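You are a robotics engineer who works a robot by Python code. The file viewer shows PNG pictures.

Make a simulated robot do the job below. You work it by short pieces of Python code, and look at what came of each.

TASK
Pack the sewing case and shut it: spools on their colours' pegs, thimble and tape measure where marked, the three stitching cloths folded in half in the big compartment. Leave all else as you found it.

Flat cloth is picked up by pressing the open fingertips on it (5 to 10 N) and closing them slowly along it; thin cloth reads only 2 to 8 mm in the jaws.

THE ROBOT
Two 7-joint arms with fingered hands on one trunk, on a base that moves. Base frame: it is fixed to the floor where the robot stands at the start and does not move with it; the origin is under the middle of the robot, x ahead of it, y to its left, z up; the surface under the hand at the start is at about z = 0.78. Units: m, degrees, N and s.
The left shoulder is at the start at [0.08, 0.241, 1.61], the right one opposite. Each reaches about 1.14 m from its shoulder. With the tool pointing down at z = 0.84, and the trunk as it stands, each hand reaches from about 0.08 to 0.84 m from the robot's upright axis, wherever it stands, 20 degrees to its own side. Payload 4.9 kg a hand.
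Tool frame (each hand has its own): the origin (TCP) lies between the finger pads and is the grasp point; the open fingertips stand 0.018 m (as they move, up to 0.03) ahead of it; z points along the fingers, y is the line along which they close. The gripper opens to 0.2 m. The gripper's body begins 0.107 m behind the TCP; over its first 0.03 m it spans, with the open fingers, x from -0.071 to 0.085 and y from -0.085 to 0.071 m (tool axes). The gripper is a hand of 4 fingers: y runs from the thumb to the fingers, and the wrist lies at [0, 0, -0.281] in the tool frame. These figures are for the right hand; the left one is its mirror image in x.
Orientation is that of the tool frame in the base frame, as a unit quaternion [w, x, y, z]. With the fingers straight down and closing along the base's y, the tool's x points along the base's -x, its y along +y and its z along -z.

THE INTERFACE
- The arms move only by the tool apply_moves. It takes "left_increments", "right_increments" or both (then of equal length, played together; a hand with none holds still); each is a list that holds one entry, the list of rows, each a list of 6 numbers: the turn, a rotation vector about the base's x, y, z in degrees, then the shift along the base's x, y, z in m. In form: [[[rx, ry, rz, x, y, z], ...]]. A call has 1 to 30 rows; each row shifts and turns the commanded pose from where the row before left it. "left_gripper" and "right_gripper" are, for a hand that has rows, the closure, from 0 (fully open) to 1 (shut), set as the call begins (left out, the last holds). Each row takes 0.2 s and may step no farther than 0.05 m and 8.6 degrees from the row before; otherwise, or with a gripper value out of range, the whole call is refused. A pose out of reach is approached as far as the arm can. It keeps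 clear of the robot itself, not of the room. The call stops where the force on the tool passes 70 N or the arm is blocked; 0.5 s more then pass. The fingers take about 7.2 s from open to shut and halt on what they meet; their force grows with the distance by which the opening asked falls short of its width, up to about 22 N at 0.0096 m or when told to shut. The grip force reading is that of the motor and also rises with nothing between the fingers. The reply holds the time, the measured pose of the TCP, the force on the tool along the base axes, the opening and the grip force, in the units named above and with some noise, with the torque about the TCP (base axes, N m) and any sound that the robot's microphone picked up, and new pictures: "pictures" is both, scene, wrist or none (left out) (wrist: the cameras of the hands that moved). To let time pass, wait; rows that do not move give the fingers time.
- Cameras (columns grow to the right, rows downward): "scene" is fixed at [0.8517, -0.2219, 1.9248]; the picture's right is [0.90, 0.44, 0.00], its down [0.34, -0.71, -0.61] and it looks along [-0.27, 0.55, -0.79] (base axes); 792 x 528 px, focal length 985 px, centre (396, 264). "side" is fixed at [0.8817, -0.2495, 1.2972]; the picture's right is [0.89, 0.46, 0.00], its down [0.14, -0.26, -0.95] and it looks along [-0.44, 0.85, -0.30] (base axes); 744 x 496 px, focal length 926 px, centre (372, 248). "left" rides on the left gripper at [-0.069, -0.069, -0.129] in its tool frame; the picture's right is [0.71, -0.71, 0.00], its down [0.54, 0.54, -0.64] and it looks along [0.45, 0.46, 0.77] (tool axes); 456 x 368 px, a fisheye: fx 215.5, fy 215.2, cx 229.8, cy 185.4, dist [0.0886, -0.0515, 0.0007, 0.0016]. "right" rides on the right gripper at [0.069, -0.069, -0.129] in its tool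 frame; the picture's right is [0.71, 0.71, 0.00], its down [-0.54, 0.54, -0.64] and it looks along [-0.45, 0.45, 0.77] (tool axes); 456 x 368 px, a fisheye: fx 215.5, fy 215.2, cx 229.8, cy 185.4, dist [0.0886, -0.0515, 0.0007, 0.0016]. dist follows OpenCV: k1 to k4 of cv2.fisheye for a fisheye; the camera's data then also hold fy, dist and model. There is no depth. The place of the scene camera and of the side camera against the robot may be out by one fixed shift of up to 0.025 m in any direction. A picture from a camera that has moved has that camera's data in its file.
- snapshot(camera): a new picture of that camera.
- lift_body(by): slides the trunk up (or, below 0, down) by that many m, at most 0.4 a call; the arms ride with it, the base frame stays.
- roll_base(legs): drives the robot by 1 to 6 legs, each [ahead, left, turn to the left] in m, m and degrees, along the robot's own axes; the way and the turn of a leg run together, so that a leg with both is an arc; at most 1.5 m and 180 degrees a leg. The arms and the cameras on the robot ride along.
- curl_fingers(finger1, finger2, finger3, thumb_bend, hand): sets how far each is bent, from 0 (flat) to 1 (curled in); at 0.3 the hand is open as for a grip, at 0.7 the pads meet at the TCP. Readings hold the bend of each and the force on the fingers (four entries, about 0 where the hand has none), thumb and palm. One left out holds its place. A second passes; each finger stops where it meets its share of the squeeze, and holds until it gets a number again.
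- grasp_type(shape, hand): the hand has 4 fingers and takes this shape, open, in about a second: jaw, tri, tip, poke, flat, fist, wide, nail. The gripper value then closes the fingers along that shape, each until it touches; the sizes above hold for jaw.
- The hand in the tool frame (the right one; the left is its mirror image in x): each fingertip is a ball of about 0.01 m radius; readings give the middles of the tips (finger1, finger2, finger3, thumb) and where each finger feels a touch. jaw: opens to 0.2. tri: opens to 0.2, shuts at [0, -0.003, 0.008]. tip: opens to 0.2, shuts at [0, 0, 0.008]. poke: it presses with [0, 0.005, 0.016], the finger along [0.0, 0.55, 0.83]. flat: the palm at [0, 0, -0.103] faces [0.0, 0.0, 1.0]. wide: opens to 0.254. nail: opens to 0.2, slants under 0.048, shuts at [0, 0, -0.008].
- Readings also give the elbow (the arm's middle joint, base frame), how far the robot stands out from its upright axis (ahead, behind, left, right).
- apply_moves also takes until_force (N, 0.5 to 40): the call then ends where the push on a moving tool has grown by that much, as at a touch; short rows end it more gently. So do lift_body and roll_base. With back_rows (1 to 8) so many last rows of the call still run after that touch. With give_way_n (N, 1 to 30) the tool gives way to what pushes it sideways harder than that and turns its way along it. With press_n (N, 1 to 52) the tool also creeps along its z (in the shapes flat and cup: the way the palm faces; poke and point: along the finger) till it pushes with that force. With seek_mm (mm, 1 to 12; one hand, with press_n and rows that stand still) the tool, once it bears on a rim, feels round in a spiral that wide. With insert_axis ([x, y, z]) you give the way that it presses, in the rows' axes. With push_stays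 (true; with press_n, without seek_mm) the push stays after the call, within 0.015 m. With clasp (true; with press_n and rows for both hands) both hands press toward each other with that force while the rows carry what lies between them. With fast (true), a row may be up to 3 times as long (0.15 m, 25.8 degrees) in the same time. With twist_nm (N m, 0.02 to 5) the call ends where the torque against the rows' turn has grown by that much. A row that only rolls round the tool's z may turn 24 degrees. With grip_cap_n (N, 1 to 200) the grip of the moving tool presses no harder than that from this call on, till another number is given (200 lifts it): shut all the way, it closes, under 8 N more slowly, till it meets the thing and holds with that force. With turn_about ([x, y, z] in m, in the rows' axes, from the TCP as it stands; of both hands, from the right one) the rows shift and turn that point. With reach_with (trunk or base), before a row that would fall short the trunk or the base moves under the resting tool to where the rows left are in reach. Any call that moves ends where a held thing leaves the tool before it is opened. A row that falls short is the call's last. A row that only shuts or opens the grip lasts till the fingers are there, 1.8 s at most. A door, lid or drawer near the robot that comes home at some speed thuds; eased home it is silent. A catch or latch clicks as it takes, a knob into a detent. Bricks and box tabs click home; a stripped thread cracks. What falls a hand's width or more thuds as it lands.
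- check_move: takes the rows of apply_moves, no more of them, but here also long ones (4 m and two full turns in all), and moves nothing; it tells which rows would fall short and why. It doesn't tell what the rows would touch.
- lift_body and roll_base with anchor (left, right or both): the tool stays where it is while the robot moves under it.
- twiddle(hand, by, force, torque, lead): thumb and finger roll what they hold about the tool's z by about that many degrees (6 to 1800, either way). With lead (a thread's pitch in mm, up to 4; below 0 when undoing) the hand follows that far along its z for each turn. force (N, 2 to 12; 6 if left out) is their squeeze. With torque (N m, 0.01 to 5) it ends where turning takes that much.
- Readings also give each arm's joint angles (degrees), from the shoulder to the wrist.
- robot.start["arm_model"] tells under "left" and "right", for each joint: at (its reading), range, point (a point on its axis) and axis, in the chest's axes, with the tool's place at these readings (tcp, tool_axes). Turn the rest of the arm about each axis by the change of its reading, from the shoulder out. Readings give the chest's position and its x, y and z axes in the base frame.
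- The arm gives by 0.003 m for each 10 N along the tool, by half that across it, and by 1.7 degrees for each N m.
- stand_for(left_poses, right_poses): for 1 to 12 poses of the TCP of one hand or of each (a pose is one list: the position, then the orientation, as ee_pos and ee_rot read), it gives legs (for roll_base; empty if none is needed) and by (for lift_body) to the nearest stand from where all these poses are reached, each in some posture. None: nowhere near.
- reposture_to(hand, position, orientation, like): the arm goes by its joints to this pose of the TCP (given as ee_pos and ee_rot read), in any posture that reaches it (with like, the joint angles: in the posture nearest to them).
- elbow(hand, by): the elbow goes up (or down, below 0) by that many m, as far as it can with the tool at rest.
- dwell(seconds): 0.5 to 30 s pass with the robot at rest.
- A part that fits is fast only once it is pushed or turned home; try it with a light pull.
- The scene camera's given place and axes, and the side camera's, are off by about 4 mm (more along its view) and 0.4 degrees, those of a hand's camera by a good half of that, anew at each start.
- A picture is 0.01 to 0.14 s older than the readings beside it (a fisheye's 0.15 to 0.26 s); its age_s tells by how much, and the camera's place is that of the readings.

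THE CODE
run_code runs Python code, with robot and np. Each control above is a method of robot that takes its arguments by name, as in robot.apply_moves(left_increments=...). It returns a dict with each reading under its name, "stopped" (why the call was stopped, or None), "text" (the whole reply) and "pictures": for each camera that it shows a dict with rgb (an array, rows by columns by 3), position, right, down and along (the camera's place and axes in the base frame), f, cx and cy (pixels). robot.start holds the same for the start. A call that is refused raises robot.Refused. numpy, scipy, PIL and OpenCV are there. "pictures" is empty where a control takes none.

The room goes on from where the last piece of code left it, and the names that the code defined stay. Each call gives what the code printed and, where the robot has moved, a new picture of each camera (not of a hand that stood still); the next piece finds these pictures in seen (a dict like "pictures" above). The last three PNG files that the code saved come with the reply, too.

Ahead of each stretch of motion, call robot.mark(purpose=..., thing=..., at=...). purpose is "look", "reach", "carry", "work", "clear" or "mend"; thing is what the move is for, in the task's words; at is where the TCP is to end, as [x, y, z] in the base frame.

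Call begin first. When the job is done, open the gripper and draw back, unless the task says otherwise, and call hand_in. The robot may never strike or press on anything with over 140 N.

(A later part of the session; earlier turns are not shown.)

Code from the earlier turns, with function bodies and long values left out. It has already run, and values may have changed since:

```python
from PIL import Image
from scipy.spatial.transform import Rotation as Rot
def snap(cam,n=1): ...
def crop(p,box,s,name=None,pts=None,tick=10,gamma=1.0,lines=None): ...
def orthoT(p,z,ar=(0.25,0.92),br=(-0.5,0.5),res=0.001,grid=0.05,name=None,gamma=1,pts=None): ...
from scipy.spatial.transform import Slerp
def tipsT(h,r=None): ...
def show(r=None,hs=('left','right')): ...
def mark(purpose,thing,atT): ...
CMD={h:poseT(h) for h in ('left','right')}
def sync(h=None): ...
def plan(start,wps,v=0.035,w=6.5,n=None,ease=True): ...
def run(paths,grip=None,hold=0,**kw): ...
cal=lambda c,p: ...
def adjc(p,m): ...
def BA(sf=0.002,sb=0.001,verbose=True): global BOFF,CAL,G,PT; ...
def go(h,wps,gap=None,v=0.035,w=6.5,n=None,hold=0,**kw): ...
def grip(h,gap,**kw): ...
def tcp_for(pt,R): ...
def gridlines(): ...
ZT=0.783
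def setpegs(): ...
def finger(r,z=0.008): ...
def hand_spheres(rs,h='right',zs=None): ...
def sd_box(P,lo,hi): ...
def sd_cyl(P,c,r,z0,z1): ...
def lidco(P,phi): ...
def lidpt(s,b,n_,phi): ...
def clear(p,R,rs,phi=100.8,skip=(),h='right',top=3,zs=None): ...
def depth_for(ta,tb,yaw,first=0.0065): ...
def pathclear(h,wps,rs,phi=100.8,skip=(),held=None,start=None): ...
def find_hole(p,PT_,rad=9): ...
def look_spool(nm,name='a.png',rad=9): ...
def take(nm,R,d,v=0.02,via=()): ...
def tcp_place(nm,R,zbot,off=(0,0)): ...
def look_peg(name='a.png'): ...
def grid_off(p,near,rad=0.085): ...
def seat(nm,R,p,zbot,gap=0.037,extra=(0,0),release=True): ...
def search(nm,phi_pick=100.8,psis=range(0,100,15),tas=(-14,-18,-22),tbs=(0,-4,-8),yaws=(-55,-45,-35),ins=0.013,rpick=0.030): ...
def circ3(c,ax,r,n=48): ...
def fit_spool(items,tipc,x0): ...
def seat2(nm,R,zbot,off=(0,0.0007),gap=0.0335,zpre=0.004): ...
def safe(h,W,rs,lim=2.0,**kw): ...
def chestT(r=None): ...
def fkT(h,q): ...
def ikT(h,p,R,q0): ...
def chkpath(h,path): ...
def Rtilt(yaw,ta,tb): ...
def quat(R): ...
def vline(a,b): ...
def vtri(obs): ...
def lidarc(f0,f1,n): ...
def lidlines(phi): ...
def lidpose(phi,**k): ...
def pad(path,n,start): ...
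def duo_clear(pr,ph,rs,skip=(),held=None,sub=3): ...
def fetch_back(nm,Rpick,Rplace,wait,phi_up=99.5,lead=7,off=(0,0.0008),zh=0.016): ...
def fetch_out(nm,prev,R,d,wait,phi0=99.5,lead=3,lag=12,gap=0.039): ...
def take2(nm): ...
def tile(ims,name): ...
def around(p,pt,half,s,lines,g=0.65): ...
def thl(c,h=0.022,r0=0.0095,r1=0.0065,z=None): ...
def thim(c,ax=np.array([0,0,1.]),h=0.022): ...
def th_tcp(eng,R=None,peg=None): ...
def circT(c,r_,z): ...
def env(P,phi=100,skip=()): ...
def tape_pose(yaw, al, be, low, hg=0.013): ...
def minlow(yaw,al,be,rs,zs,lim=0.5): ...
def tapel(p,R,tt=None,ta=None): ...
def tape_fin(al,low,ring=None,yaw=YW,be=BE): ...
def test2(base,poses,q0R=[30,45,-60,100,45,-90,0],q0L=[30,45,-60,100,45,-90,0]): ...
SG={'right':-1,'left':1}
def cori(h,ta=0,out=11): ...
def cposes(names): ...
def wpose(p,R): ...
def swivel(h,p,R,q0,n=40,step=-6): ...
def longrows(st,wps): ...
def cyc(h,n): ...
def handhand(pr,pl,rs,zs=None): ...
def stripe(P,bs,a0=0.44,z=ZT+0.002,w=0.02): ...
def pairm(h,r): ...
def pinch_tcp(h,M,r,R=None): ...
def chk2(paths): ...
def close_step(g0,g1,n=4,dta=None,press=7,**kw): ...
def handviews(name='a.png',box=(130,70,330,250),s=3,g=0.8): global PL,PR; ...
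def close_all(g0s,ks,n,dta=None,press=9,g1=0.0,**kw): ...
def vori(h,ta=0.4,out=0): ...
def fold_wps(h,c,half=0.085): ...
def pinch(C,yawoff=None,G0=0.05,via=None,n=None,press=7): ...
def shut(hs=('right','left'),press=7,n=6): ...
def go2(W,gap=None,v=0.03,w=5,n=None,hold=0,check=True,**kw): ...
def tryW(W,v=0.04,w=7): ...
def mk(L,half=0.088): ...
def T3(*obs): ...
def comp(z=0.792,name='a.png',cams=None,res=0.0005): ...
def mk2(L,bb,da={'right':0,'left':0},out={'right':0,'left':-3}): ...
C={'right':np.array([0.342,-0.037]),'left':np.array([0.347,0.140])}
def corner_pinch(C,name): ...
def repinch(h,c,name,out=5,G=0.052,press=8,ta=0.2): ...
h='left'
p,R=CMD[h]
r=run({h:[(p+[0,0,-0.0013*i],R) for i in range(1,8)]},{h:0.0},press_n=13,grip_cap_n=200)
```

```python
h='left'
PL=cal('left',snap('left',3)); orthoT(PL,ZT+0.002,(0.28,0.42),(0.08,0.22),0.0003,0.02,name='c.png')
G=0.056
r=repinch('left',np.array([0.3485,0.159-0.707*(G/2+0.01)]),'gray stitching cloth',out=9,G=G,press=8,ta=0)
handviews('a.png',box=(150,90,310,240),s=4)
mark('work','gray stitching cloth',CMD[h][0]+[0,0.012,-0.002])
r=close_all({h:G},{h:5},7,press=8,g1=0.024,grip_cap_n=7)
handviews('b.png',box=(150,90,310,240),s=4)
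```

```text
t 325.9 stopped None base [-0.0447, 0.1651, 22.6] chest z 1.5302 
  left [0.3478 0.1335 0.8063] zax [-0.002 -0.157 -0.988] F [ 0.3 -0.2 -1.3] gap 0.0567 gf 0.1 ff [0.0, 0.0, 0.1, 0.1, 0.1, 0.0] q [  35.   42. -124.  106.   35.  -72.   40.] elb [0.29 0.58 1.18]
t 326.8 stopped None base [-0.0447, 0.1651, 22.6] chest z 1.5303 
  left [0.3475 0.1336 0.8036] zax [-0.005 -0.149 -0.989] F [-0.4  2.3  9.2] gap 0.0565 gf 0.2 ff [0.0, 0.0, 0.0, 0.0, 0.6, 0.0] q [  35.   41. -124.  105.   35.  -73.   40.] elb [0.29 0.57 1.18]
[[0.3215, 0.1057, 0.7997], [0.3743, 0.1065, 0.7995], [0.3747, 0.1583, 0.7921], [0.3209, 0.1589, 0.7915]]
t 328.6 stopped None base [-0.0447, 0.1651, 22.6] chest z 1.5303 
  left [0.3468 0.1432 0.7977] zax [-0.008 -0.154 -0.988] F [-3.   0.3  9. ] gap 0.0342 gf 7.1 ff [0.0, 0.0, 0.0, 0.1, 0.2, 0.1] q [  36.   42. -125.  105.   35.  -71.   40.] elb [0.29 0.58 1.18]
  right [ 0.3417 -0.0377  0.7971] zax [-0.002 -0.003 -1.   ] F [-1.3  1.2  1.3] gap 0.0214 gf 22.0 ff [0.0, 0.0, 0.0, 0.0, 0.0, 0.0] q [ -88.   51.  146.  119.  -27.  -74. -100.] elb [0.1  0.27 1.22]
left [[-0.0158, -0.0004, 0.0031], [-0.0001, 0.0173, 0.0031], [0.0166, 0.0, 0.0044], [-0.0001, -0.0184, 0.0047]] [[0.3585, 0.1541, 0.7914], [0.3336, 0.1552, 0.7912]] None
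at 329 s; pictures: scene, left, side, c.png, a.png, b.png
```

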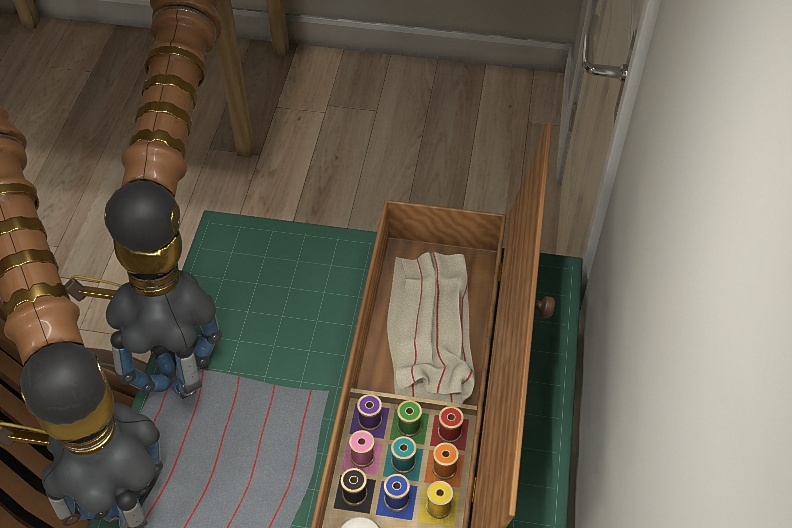

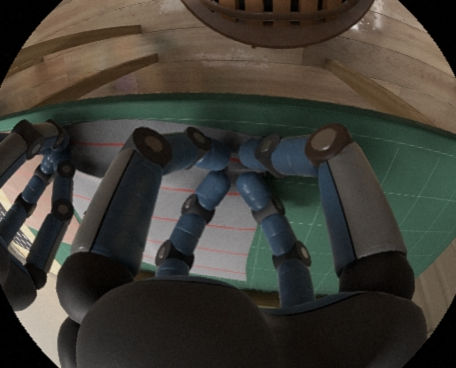

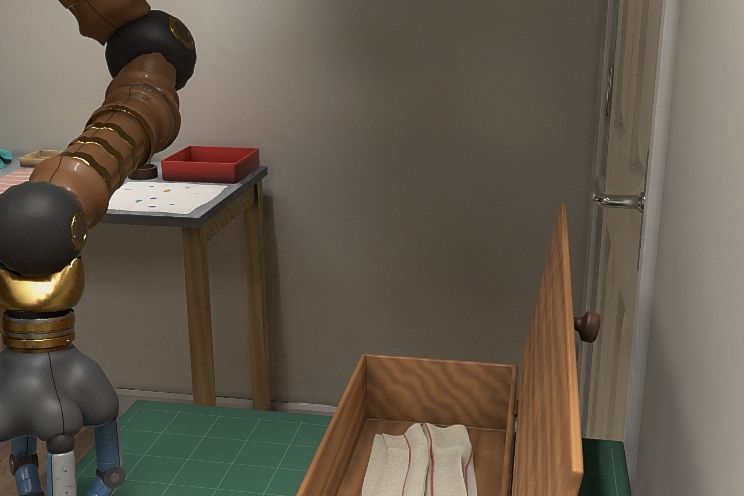

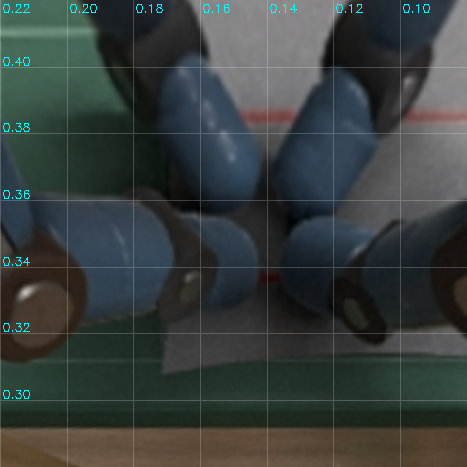

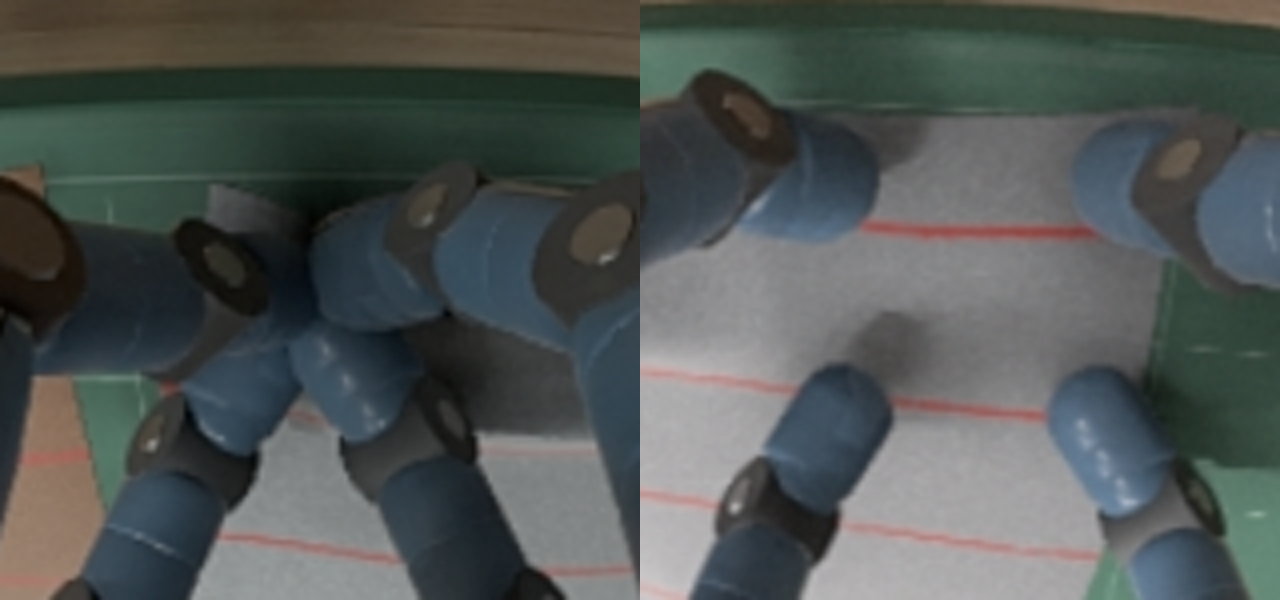

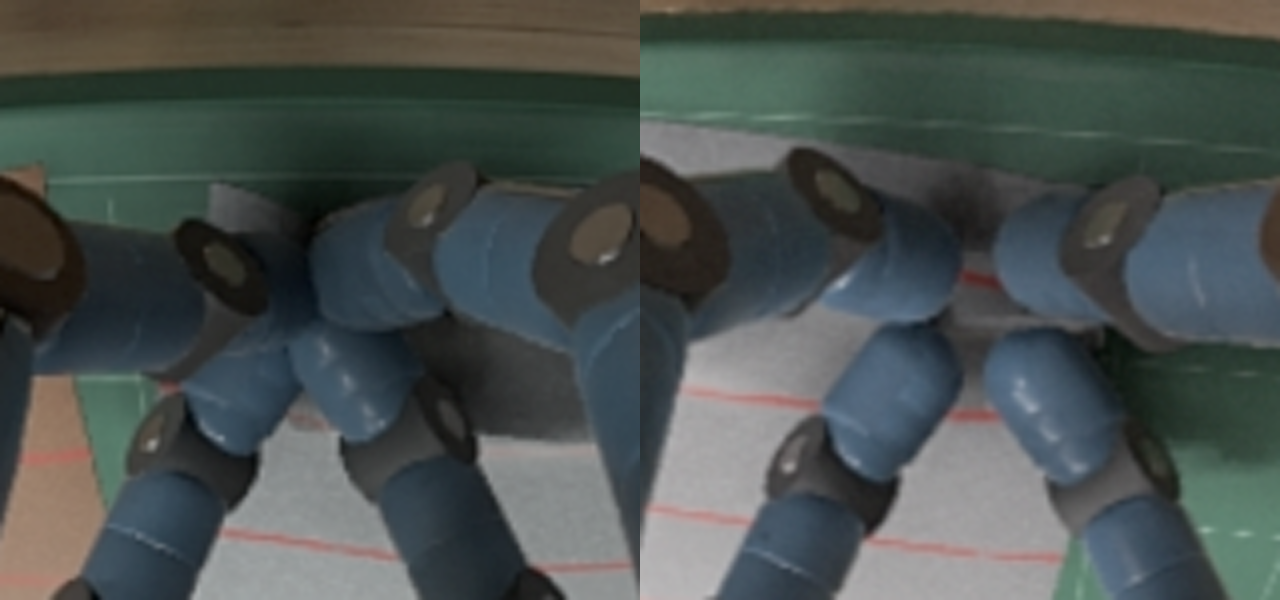

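```python
sync(); p,R=CMD[h]; R2=vori(h,0,6)
r=run({h:[(p+[0,0.001,-0.001],Slerp([0,1],Rot.concatenate([R,R2]))(0.5))]+[(p+[0,0.002,-0.002],R2)]*2},{h:0.0},press_n=8,grip_cap_n=200); show(r,(h,)); print(r[h+'_fingertips'])
handviews('a.png',box=(150,90,310,240),s=4)
def testlift(name,C):
    sync(); mark('carry',name,[0.65,0.2,0.83])
    tg={h:np.array([CMD[h][0][0]+0.012,CMD[h][0][1],0.845]) for h in C}
    paths={h:[(CMD[h][0]+[0,0,z],CMD[h][1]) for z in (0.003,0.009)]+plan((CMD[h][0]+[0,0,0.009],CMD[h][1]),[(tg[h],cori(h,-2,1))],n=4) for h in tg}
    r=run(paths,hold=1); show(r)
    for h in paths: print(r[h+'_fingertips'])
    handviews('b.png',box=(110,50,350,260),s=2.6)
    return r
r=testlift('gray stitching cloth',C)
```

```text
t 329.7 stopped None base [-0.0446, 0.1651, 22.6] chest z 1.5303 
  left [0.349  0.1451 0.7956] zax [ 0.004 -0.104 -0.995] F [0.6 1.3 8.2] gap 0.0283 gf 22.5 ff [0.1, 0.0, 0.0, 0.0, 0.0, 0.1] q [  34.   41. -124.  104.   34.  -74.   41.] elb [0.29 0.57 1.18]
[[-0.0072, -0.0013, -0.0008], [-0.0001, 0.01, 0.0007], [0.0115, 0.0015, 0.001], [0.0001, -0.0141, 0.0023]]
t 331.2 stopped stopped in row 4 (right hand): the held thing left the tool; the commanded pose is now the measured one base [-0.0447, 0.1651, 22.6] chest z 1.5301 
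  left [0.3535 0.1449 0.8206] zax [ 0.022 -0.071 -0.997] F [ 0.   0.7 -1.2] gap 0.025 gf 21.4 ff [0.0, 0.1, 0.0, 0.0, 0.0, 0.0] q [  33.   42. -122.  107.   34.  -79.   42.] elb [0.3  0.57 1.18]
  right [ 0.347  -0.0373  0.8232] zax [ 0.011  0.007 -1.   ] F [-1.3 -1.6  0.1] gap 0.0134 gf 0.1 ff [0.0, 0.1, 0.0, 0.1, 0.1, 0.0] q [ -89.   52.  145.  122.  -27.  -77. -101.] elb [0.1  0.27 1.23]
[[0.0184, -0.0002, 0.0072], [0.0012, 0.0069, 0.0082], [-0.0136, -0.0011, 0.0082], [-0.0005, -0.0185, 0.007]]
[[-0.0066, -0.0015, -0.0004], [-0.0003, 0.0099, 0.0023], [0.0102, 0.0015, 0.0017], [-0.0003, -0.014, 0.0026]]
at 334 s; pictures: scene, right, left, side, a.png, b.png
```

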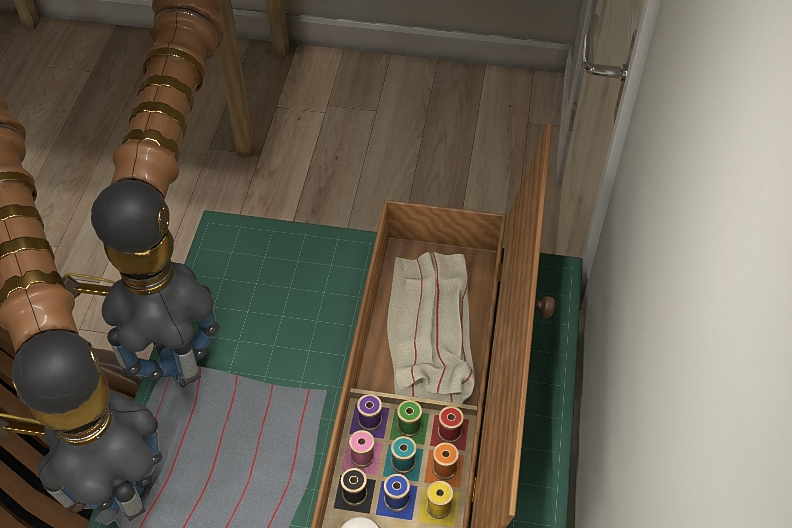

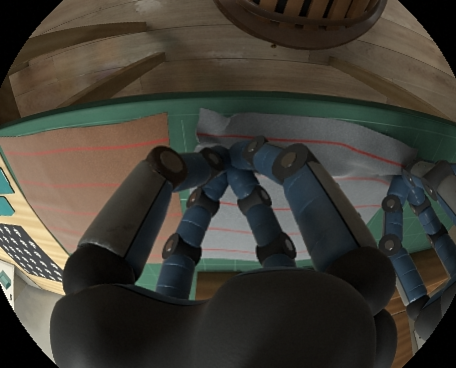

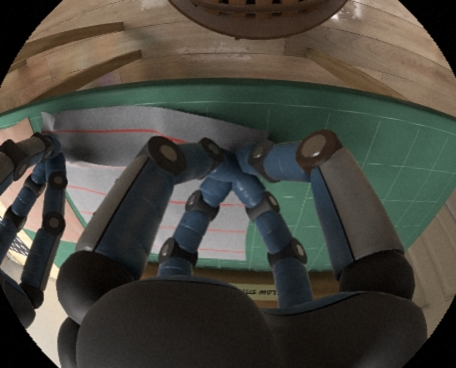

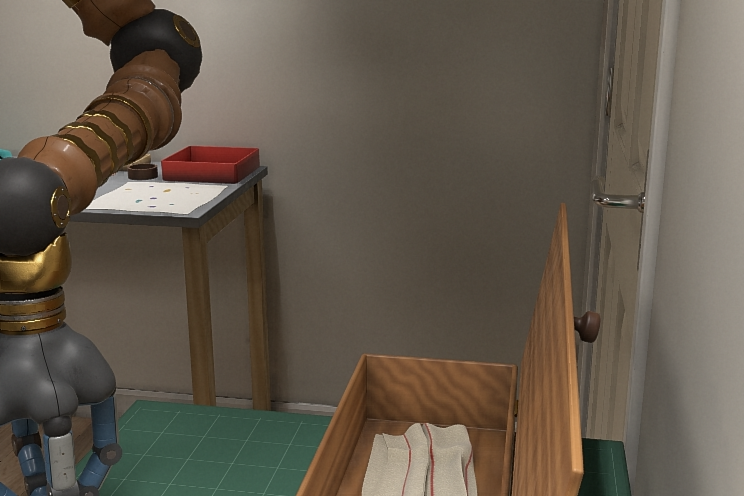

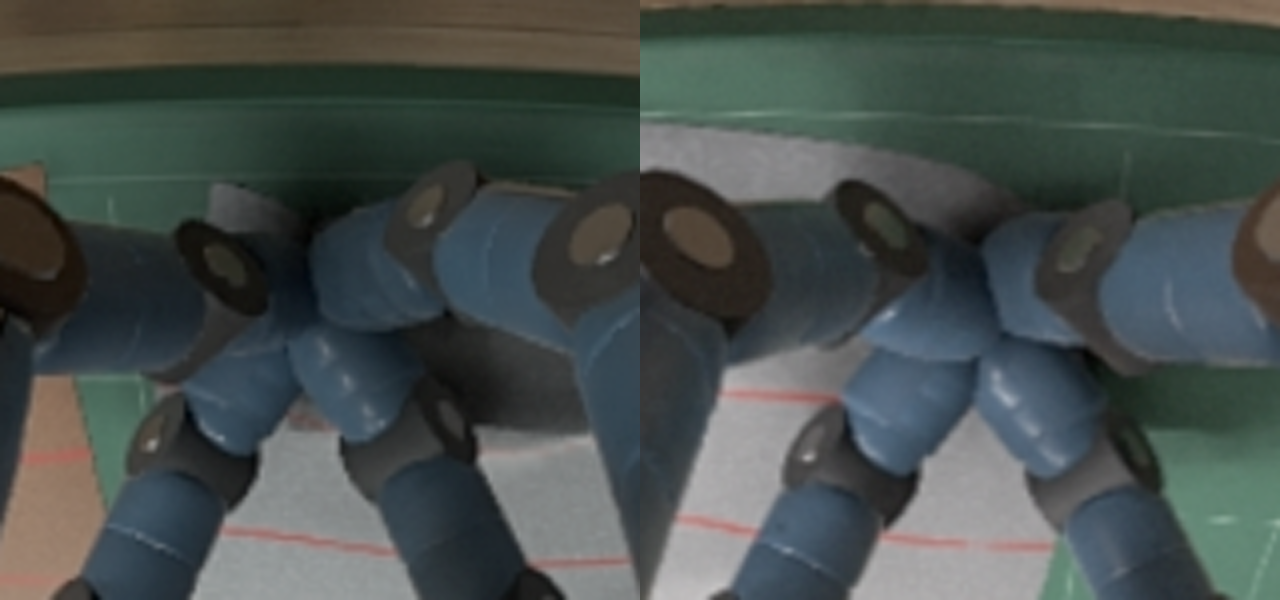

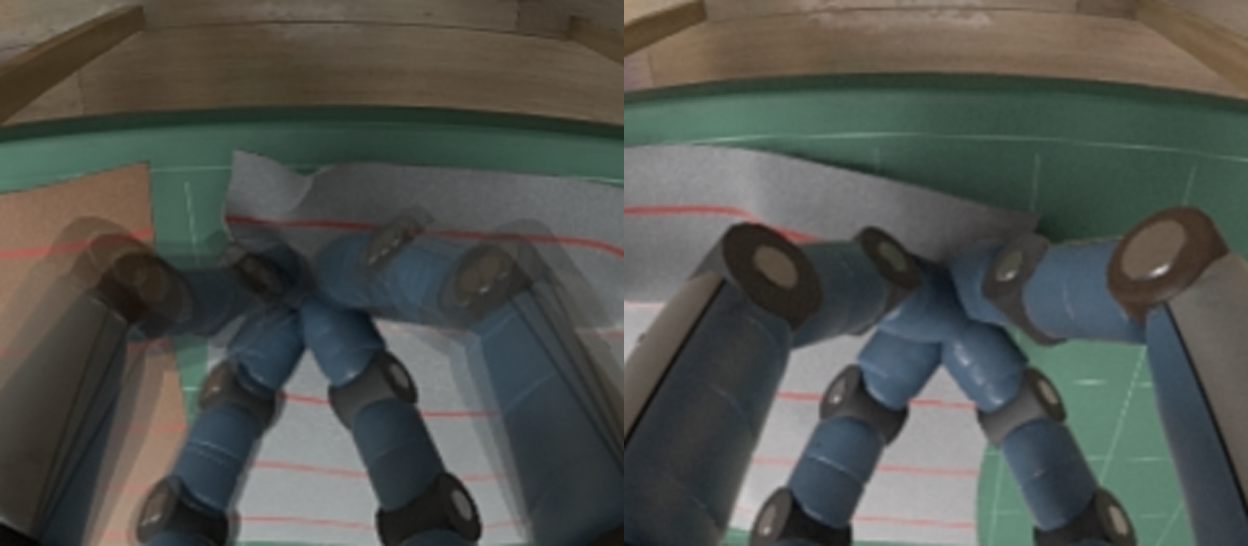

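```python
PR=cal('right',snap('right',5)); PL=cal('left',snap('left',5))
Image.fromarray(np.vstack([orthoT(P,ZT+0.002,(0.28,0.44),(-0.13,0.22),0.0003,0.02,gamma=0.8) for P in (PR,PL)])).save('a.png')
crop(PR,(170,90,330,230),6,'b.png',gamma=0.7,tick=20);
```

```text
at 334 s; pictures: a.png, b.png
```

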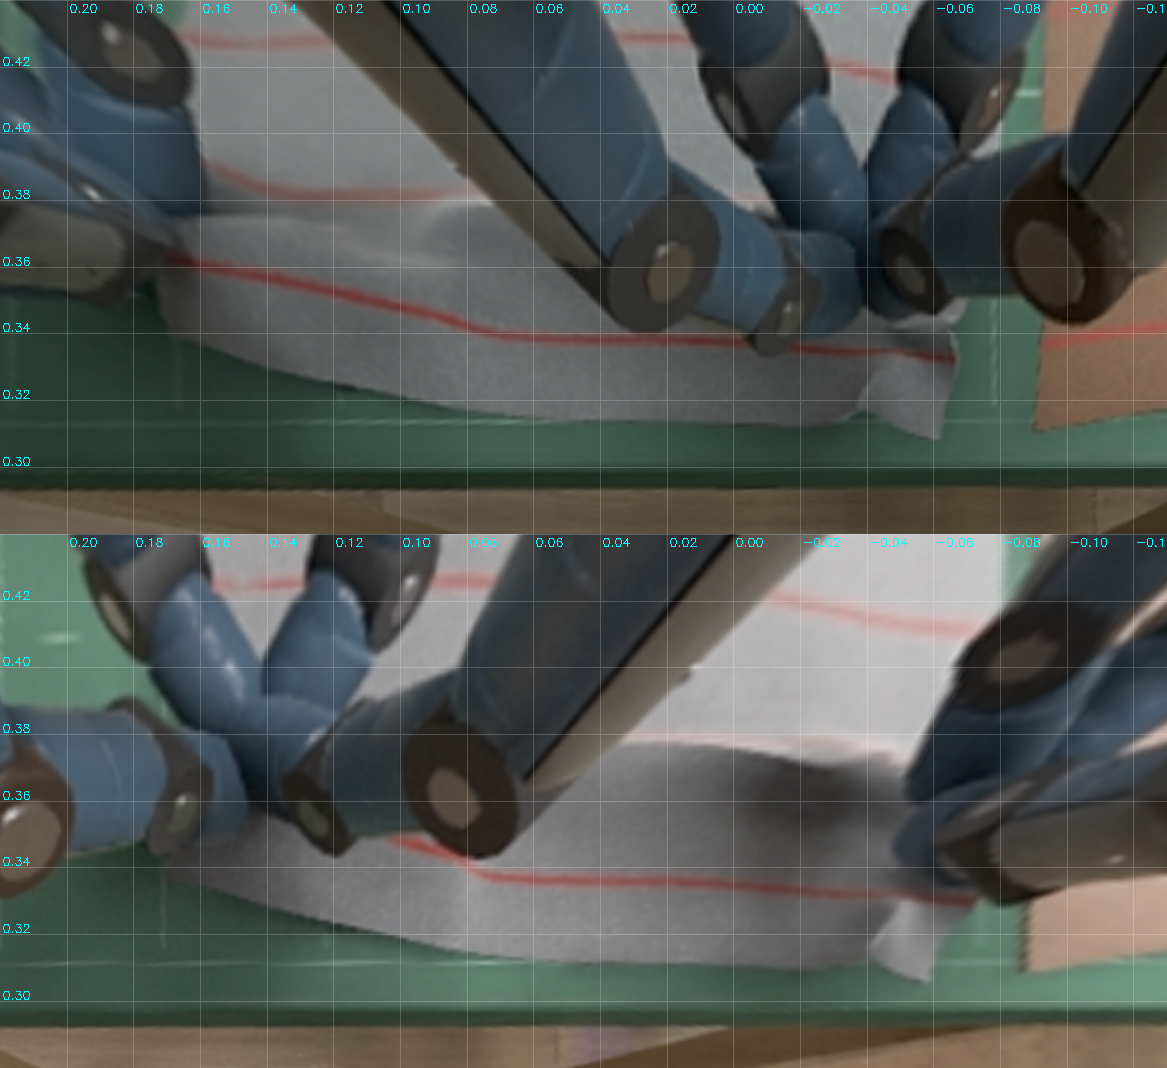

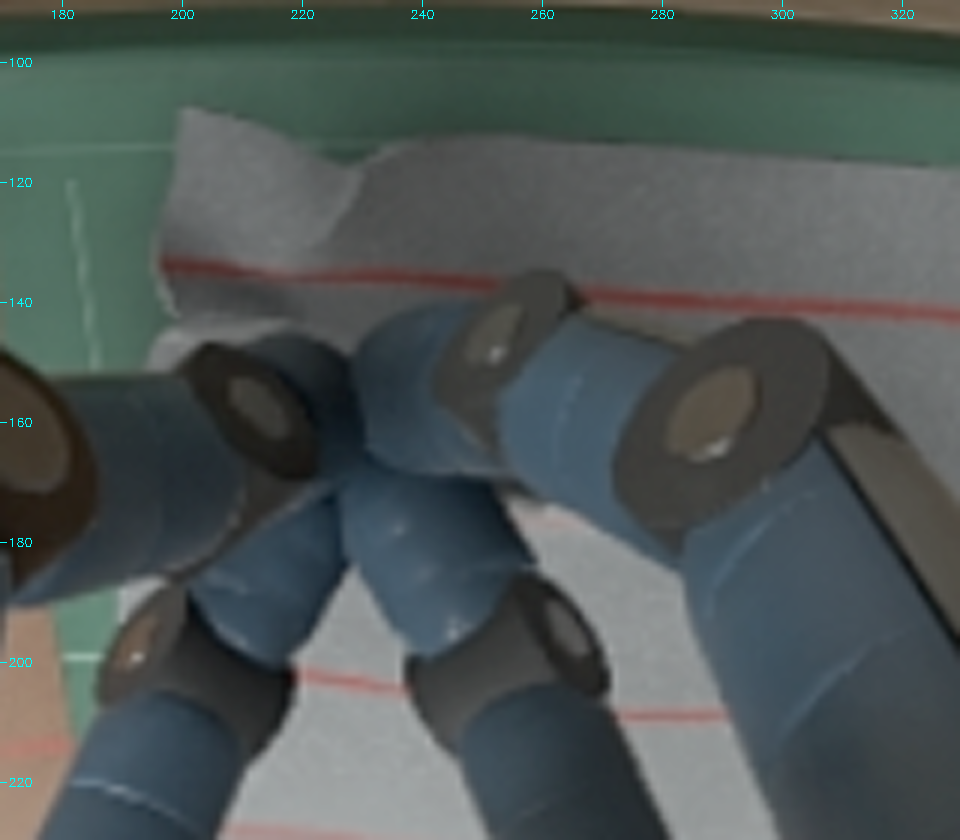

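```python
def gather(hs,G,press=8):
    r=close_all({h:G for h in hs},{h:5 for h in hs},7,press=press,g1=0.024,grip_cap_n=7)
    return r
def squeeze(hs,press=8):
    sync(); paths={}
    for h in hs:
        p,R=CMD[h]; R2=vori(h,0,6); s=SG[h]
        paths[h]=[(p+[0,s*0.001,-0.001],Slerp([0,1],Rot.concatenate([R,R2]))(0.5))]+[(p+[0,s*0.002,-0.002],R2)]*2
    r=run(paths,{h:0.0 for h in hs},press_n=press,grip_cap_n=200); show(r,hs)
    for h in hs: print(r[h+'_fingertips'])
    return r
h='right'; G=0.056; R=vori(h,0.3,9)
p,_=pinch_tcp(h,np.array([0.347,-0.053,0.7935]),G/2+0.01,R)
mark('mend','gray stitching cloth',p)
sync(); r=run({h:plan(CMD[h],[(p+[0,0,0.018],R),(p,R)],n=7)},{h:G}); show(r,(h,))
r=run({h:[CMD[h]]*4},press_n=8); show(r,(h,)); print(np.round(tipsT(h),4).tolist())
mark('work','gray stitching cloth',p+[0,-0.012,-0.008])
r=gather((h,),G); handviews('a.png',box=(150,90,310,240),s=4)
r=squeeze((h,)); handviews('b.png',box=(150,90,310,240),s=4)
```

```text
t 336.1 stopped None base [-0.0447, 0.1651, 22.6] chest z 1.5302 
  right [ 0.3468 -0.0272  0.8052] zax [-0.009  0.156 -0.988] F [-1.2 -1.3  1.5] gap 0.0565 gf 0.0 ff [0.1, 0.0, 0.1, 0.0, 0.0, 0.0] q [ -85.   49.  145.  119.  -22.  -85. -104.] elb [0.13 0.26 1.21]
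t 337.0 stopped None base [-0.0447, 0.1651, 22.6] chest z 1.5303 
  right [ 0.3467 -0.0281  0.8035] zax [-0.005  0.147 -0.989] F [-0.2 -2.1  7.5] gap 0.0567 gf 0.0 ff [0.1, 0.0, 0.1, 0.1, 2.4, 0.0] q [ -85.   49.  145.  119.  -22.  -84. -104.] elb [0.12 0.25 1.21]
[[0.3199, -0.0002, 0.7981], [0.3738, -0.0009, 0.7993], [0.3737, -0.0533, 0.7918], [0.3204, -0.0541, 0.7925]]
t 338.8 stopped None base [-0.0447, 0.1651, 22.6] chest z 1.5304 
  left [0.353  0.1456 0.8209] zax [ 0.022 -0.071 -0.997] F [ 0.1  0.2 -1.2] gap 0.0214 gf 22.1 ff [0.0, 0.0, 0.0, 0.0, 0.0, 0.0] q [  33.   42. -122.  107.   34.  -79.   42.] elb [0.3  0.57 1.18]
  right [ 0.3462 -0.0374  0.7977] zax [-0.011  0.153 -0.988] F [-3.6  0.   9.2] gap 0.0304 gf 6.7 ff [0.0, 0.0, 0.0, 0.0, 0.8, 0.0] q [ -84.   48.  145.  118.  -22.  -85. -105.] elb [0.13 0.25 1.2 ]
right [[0.0155, -0.0006, 0.0025], [0.0004, 0.0158, 0.0034], [-0.0158, 0.0021, 0.0024], [-0.0001, -0.0173, 0.0039]] [[0.3588, -0.0465, 0.7937], [0.334, -0.0489, 0.7921]] [None, None, None, [-0.006, -0.0168, 0.0157]]
t 340.2 stopped None base [-0.0447, 0.1651, 22.6] chest z 1.5302 
  right [ 0.3455 -0.0392  0.7961] zax [ 0.005  0.109 -0.994] F [-4.3  2.3  7.1] gap 0.0256 gf 21.8 ff [0.1, 0.1, 0.1, 0.0, 0.1, 0.0] q [ -85.   49.  146.  118.  -22.  -82. -104.] elb [0.12 0.25 1.21]
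[[0.0087, -0.0006, 0.0017], [0.0, 0.0104, 0.0018], [-0.0121, 0.0027, 0.001], [0.0001, -0.0133, 0.0027]]
at 341 s; pictures: scene, right, side, a.png, b.png
```

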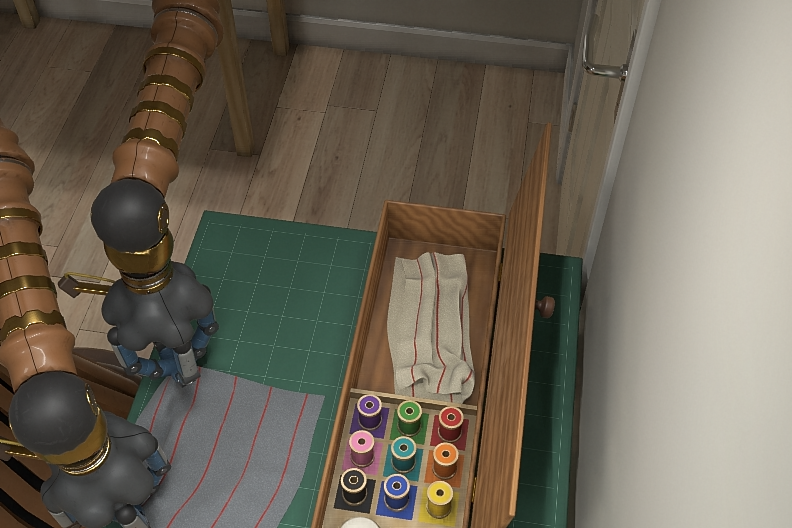

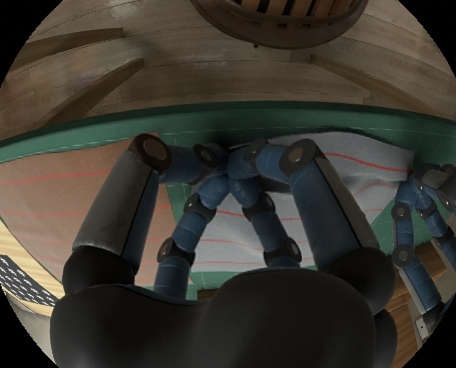

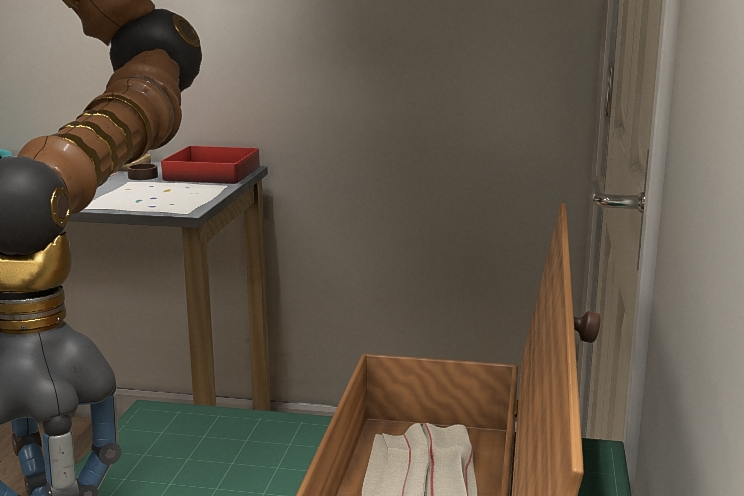

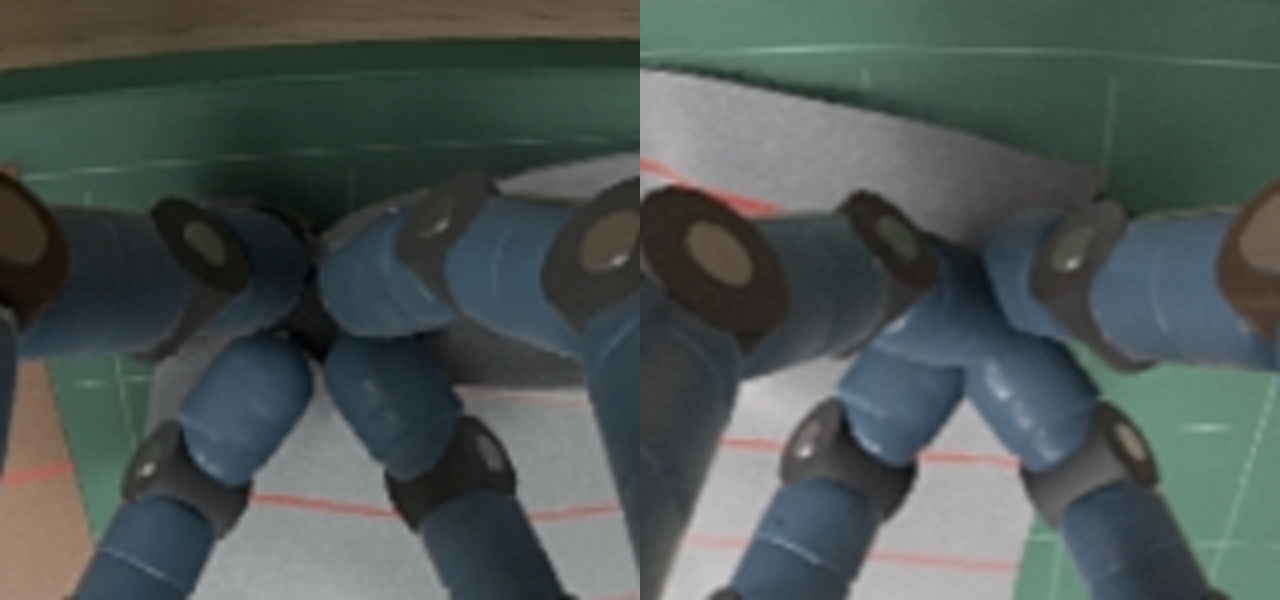

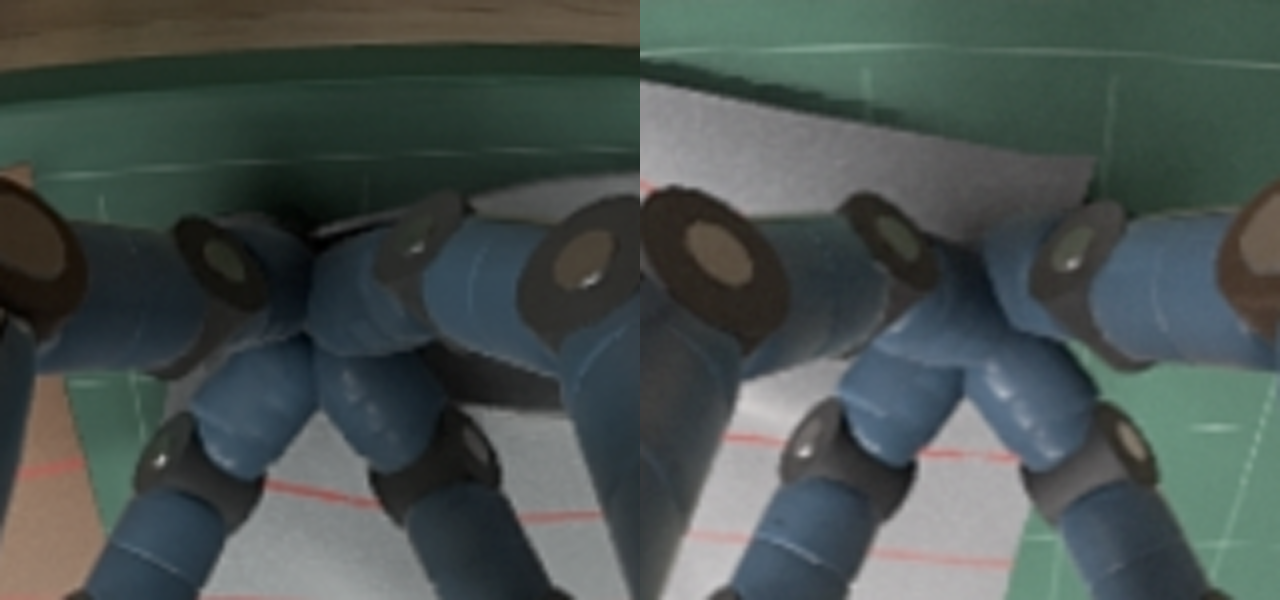

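```python
sync(); mark('carry','gray stitching cloth',[0.65,0.2,0.83])
pr0=CMD['right']; 
paths={'right':[(pr0[0]+[0,0,z],pr0[1]) for z in (0.003,0.009)]+plan((pr0[0]+[0,0,0.009],pr0[1]),[(np.array([0.372,-0.033,0.865]),cori('right',-3,3))],n=6),
       'left':[CMD['left']]*3+plan(CMD['left'],[(np.array([0.374,0.147,0.865]),cori('left',-3,3))],n=5)}
r=run(paths,hold=1); show(r)
for h in paths: print(r[h+'_fingertips'])
handviews('b.png',box=(110,50,350,260),s=2.6)
BC=0.287
L=[(0.46,0.97,-10,2),(0.55,1.085,-16,2),(0.62,1.122,-18,2),(0.645,1.085,-15,1)]
W={h:[(np.array([a,[0.13,0.23,0.28,BC][i]+SG[h]*0.09,z]),cori(h,ta,o)) for i,(a,z,ta,o) in enumerate(L)] for h in C}
sync(); print(tryW(W,0.03,5))
```

```text
t 343.2 stopped None base [-0.0447, 0.1651, 22.6] chest z 1.5302 
  left [0.3741 0.1466 0.865 ] zax [ 0.047 -0.054 -0.997] F [-0.4 -0.3 -1.2] gap 0.0212 gf 21.7 ff [0.0, 0.0, 0.1, 0.1, 0.0, 0.0] q [  32.   44. -118.  112.   35.  -84.   42.] elb [0.31 0.57 1.2 ]
  right [ 0.3733 -0.0324  0.8627] zax [ 0.049  0.055 -0.997] F [-0.6  1.2 -1.5] gap 0.0233 gf 22.0 ff [0.1, 0.0, 0.0, 0.0, 0.1, 0.0] q [ -87.   53.  140.  126.  -26.  -83. -102.] elb [0.12 0.28 1.23]
[[0.0088, -0.001, 0.0023], [0.0, 0.0104, 0.0018], [-0.0117, 0.0005, 0.0021], [-0.0005, -0.0131, 0.0043]]
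[[-0.0038, -0.0023, -0.0002], [-0.001, 0.0113, 0.0039], [0.0093, 0.0, 0.002], [0.0001, -0.014, 0.0038]]
(18, 'every row is in reach')
at 343 s; pictures: scene, right, left, side, b.png
```

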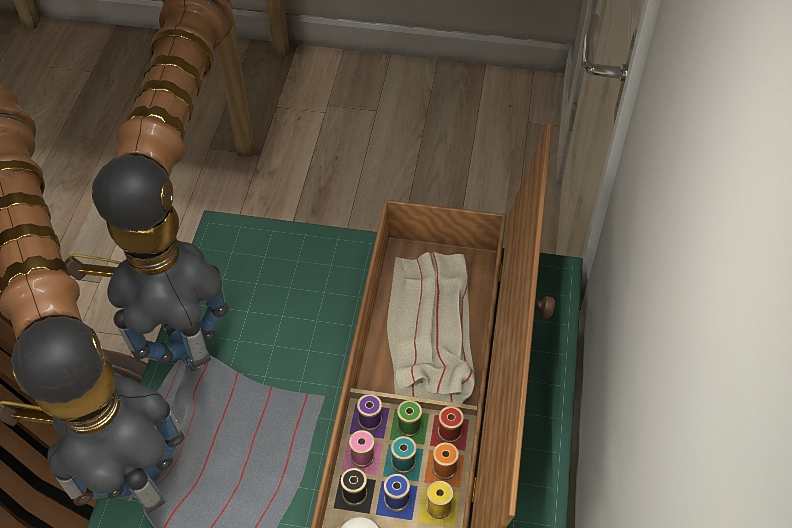

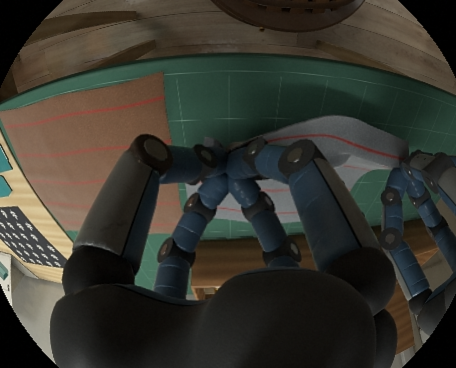

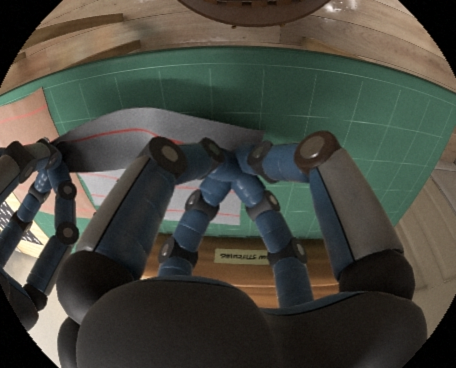

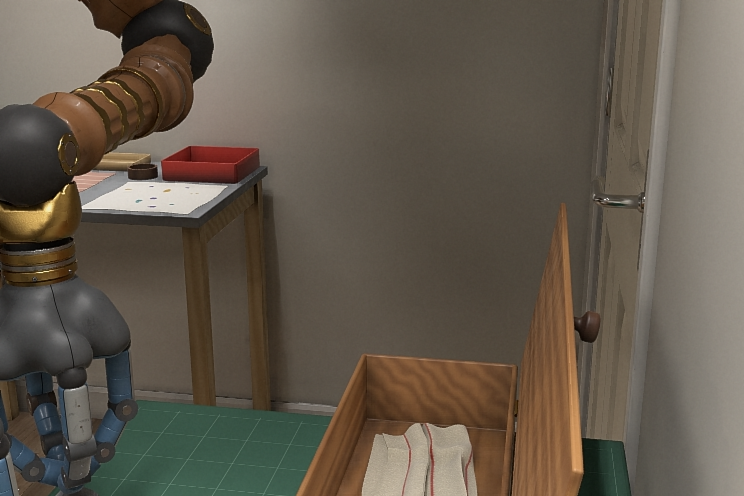

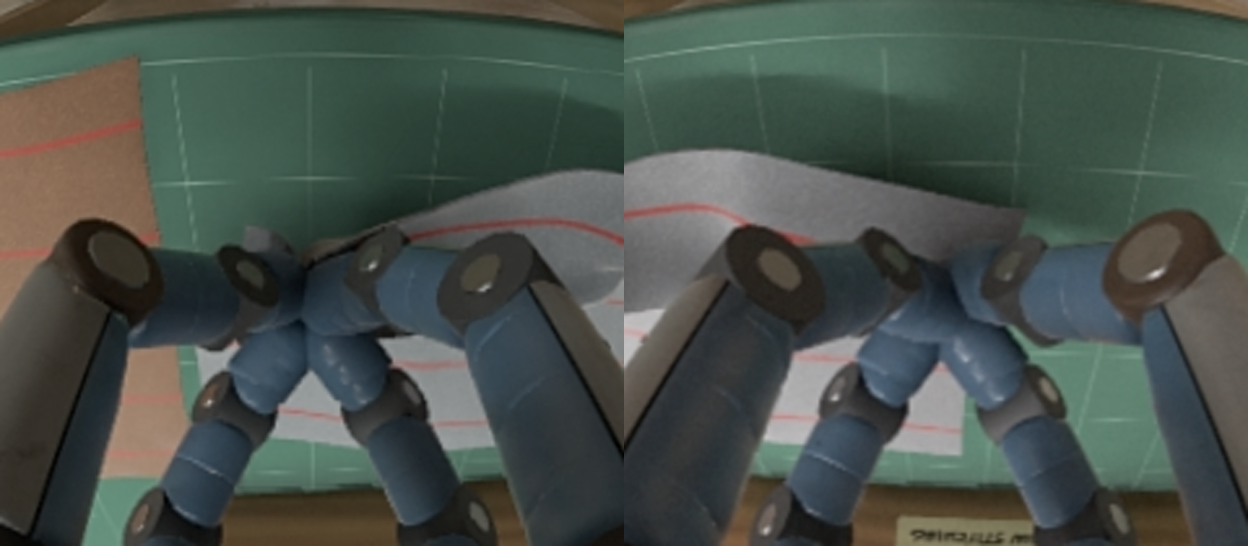

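```python
W={h:[(np.array([a,[0.12,0.235,0.282,BC][i]+SG[h]*[0.092,0.094,0.094,0.094][i],z]),cori(h,ta,o)) for i,(a,z,ta,o) in enumerate(L)] for h in C}
r=go2(W,v=0.03,w=5,hold=2)
for h in C: print(r[h+'_fingertips'])
D_=cal('side',snap('side',3)); S=cal('scene',snap('scene',3)); PR=cal('right',snap('right',4)); PL=cal('left',snap('left',4))
a=crop(D_,(300,130,520,496),2.5,tick=20); b=crop(S,(330,120,520,425),3,tick=20)
Image.fromarray(np.hstack([a,b])).save('c.png')
crop(PR,(160,35,420,195),4.3,'a.png',tick=10,gamma=0.6); crop(PL,(40,25,300,185),4.3,'b.png',tick=10,gamma=0.7);
```

```text
t 345.9 stopped stopped in row 12 (left hand): the held thing left the tool; the commanded pose is now the measured one base [-0.0447, 0.1651, 22.6] chest z 1.53 
  left [0.5412 0.3204 1.0758] zax [ 0.268 -0.034 -0.963] F [ 1.  -0.6  0.6] gap 0.0109 gf 0.1 ff [0.1, 0.1, 0.0, 0.0, 0.0, 0.1] q [  48.   65. -104.  128.   47.  -89.   30.] elb [0.33 0.72 1.33]
  right [0.5418 0.1328 1.0769] zax [ 0.272  0.027 -0.962] F [-1.3 -0.4  0. ] gap 0.0233 gf 22.3 ff [0.0, 0.0, 0.0, 0.1, 0.0, 0.0] q [-88.  68. 107. 130. -51. -81. -85.] elb [0.12 0.35 1.35]
[[0.0088, -0.001, 0.0023], [0.0, 0.0104, 0.0018], [-0.0117, 0.0005, 0.0021], [-0.0005, -0.0131, 0.0043]]
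[[-0.011, -0.0011, 0.0064], [0.0004, 0.0145, 0.0081], [0.0135, 0.0007, 0.0072], [-0.0004, -0.0153, 0.008]]
at 352 s; pictures: scene, right, left, side, c.png, a.png, b.png
```

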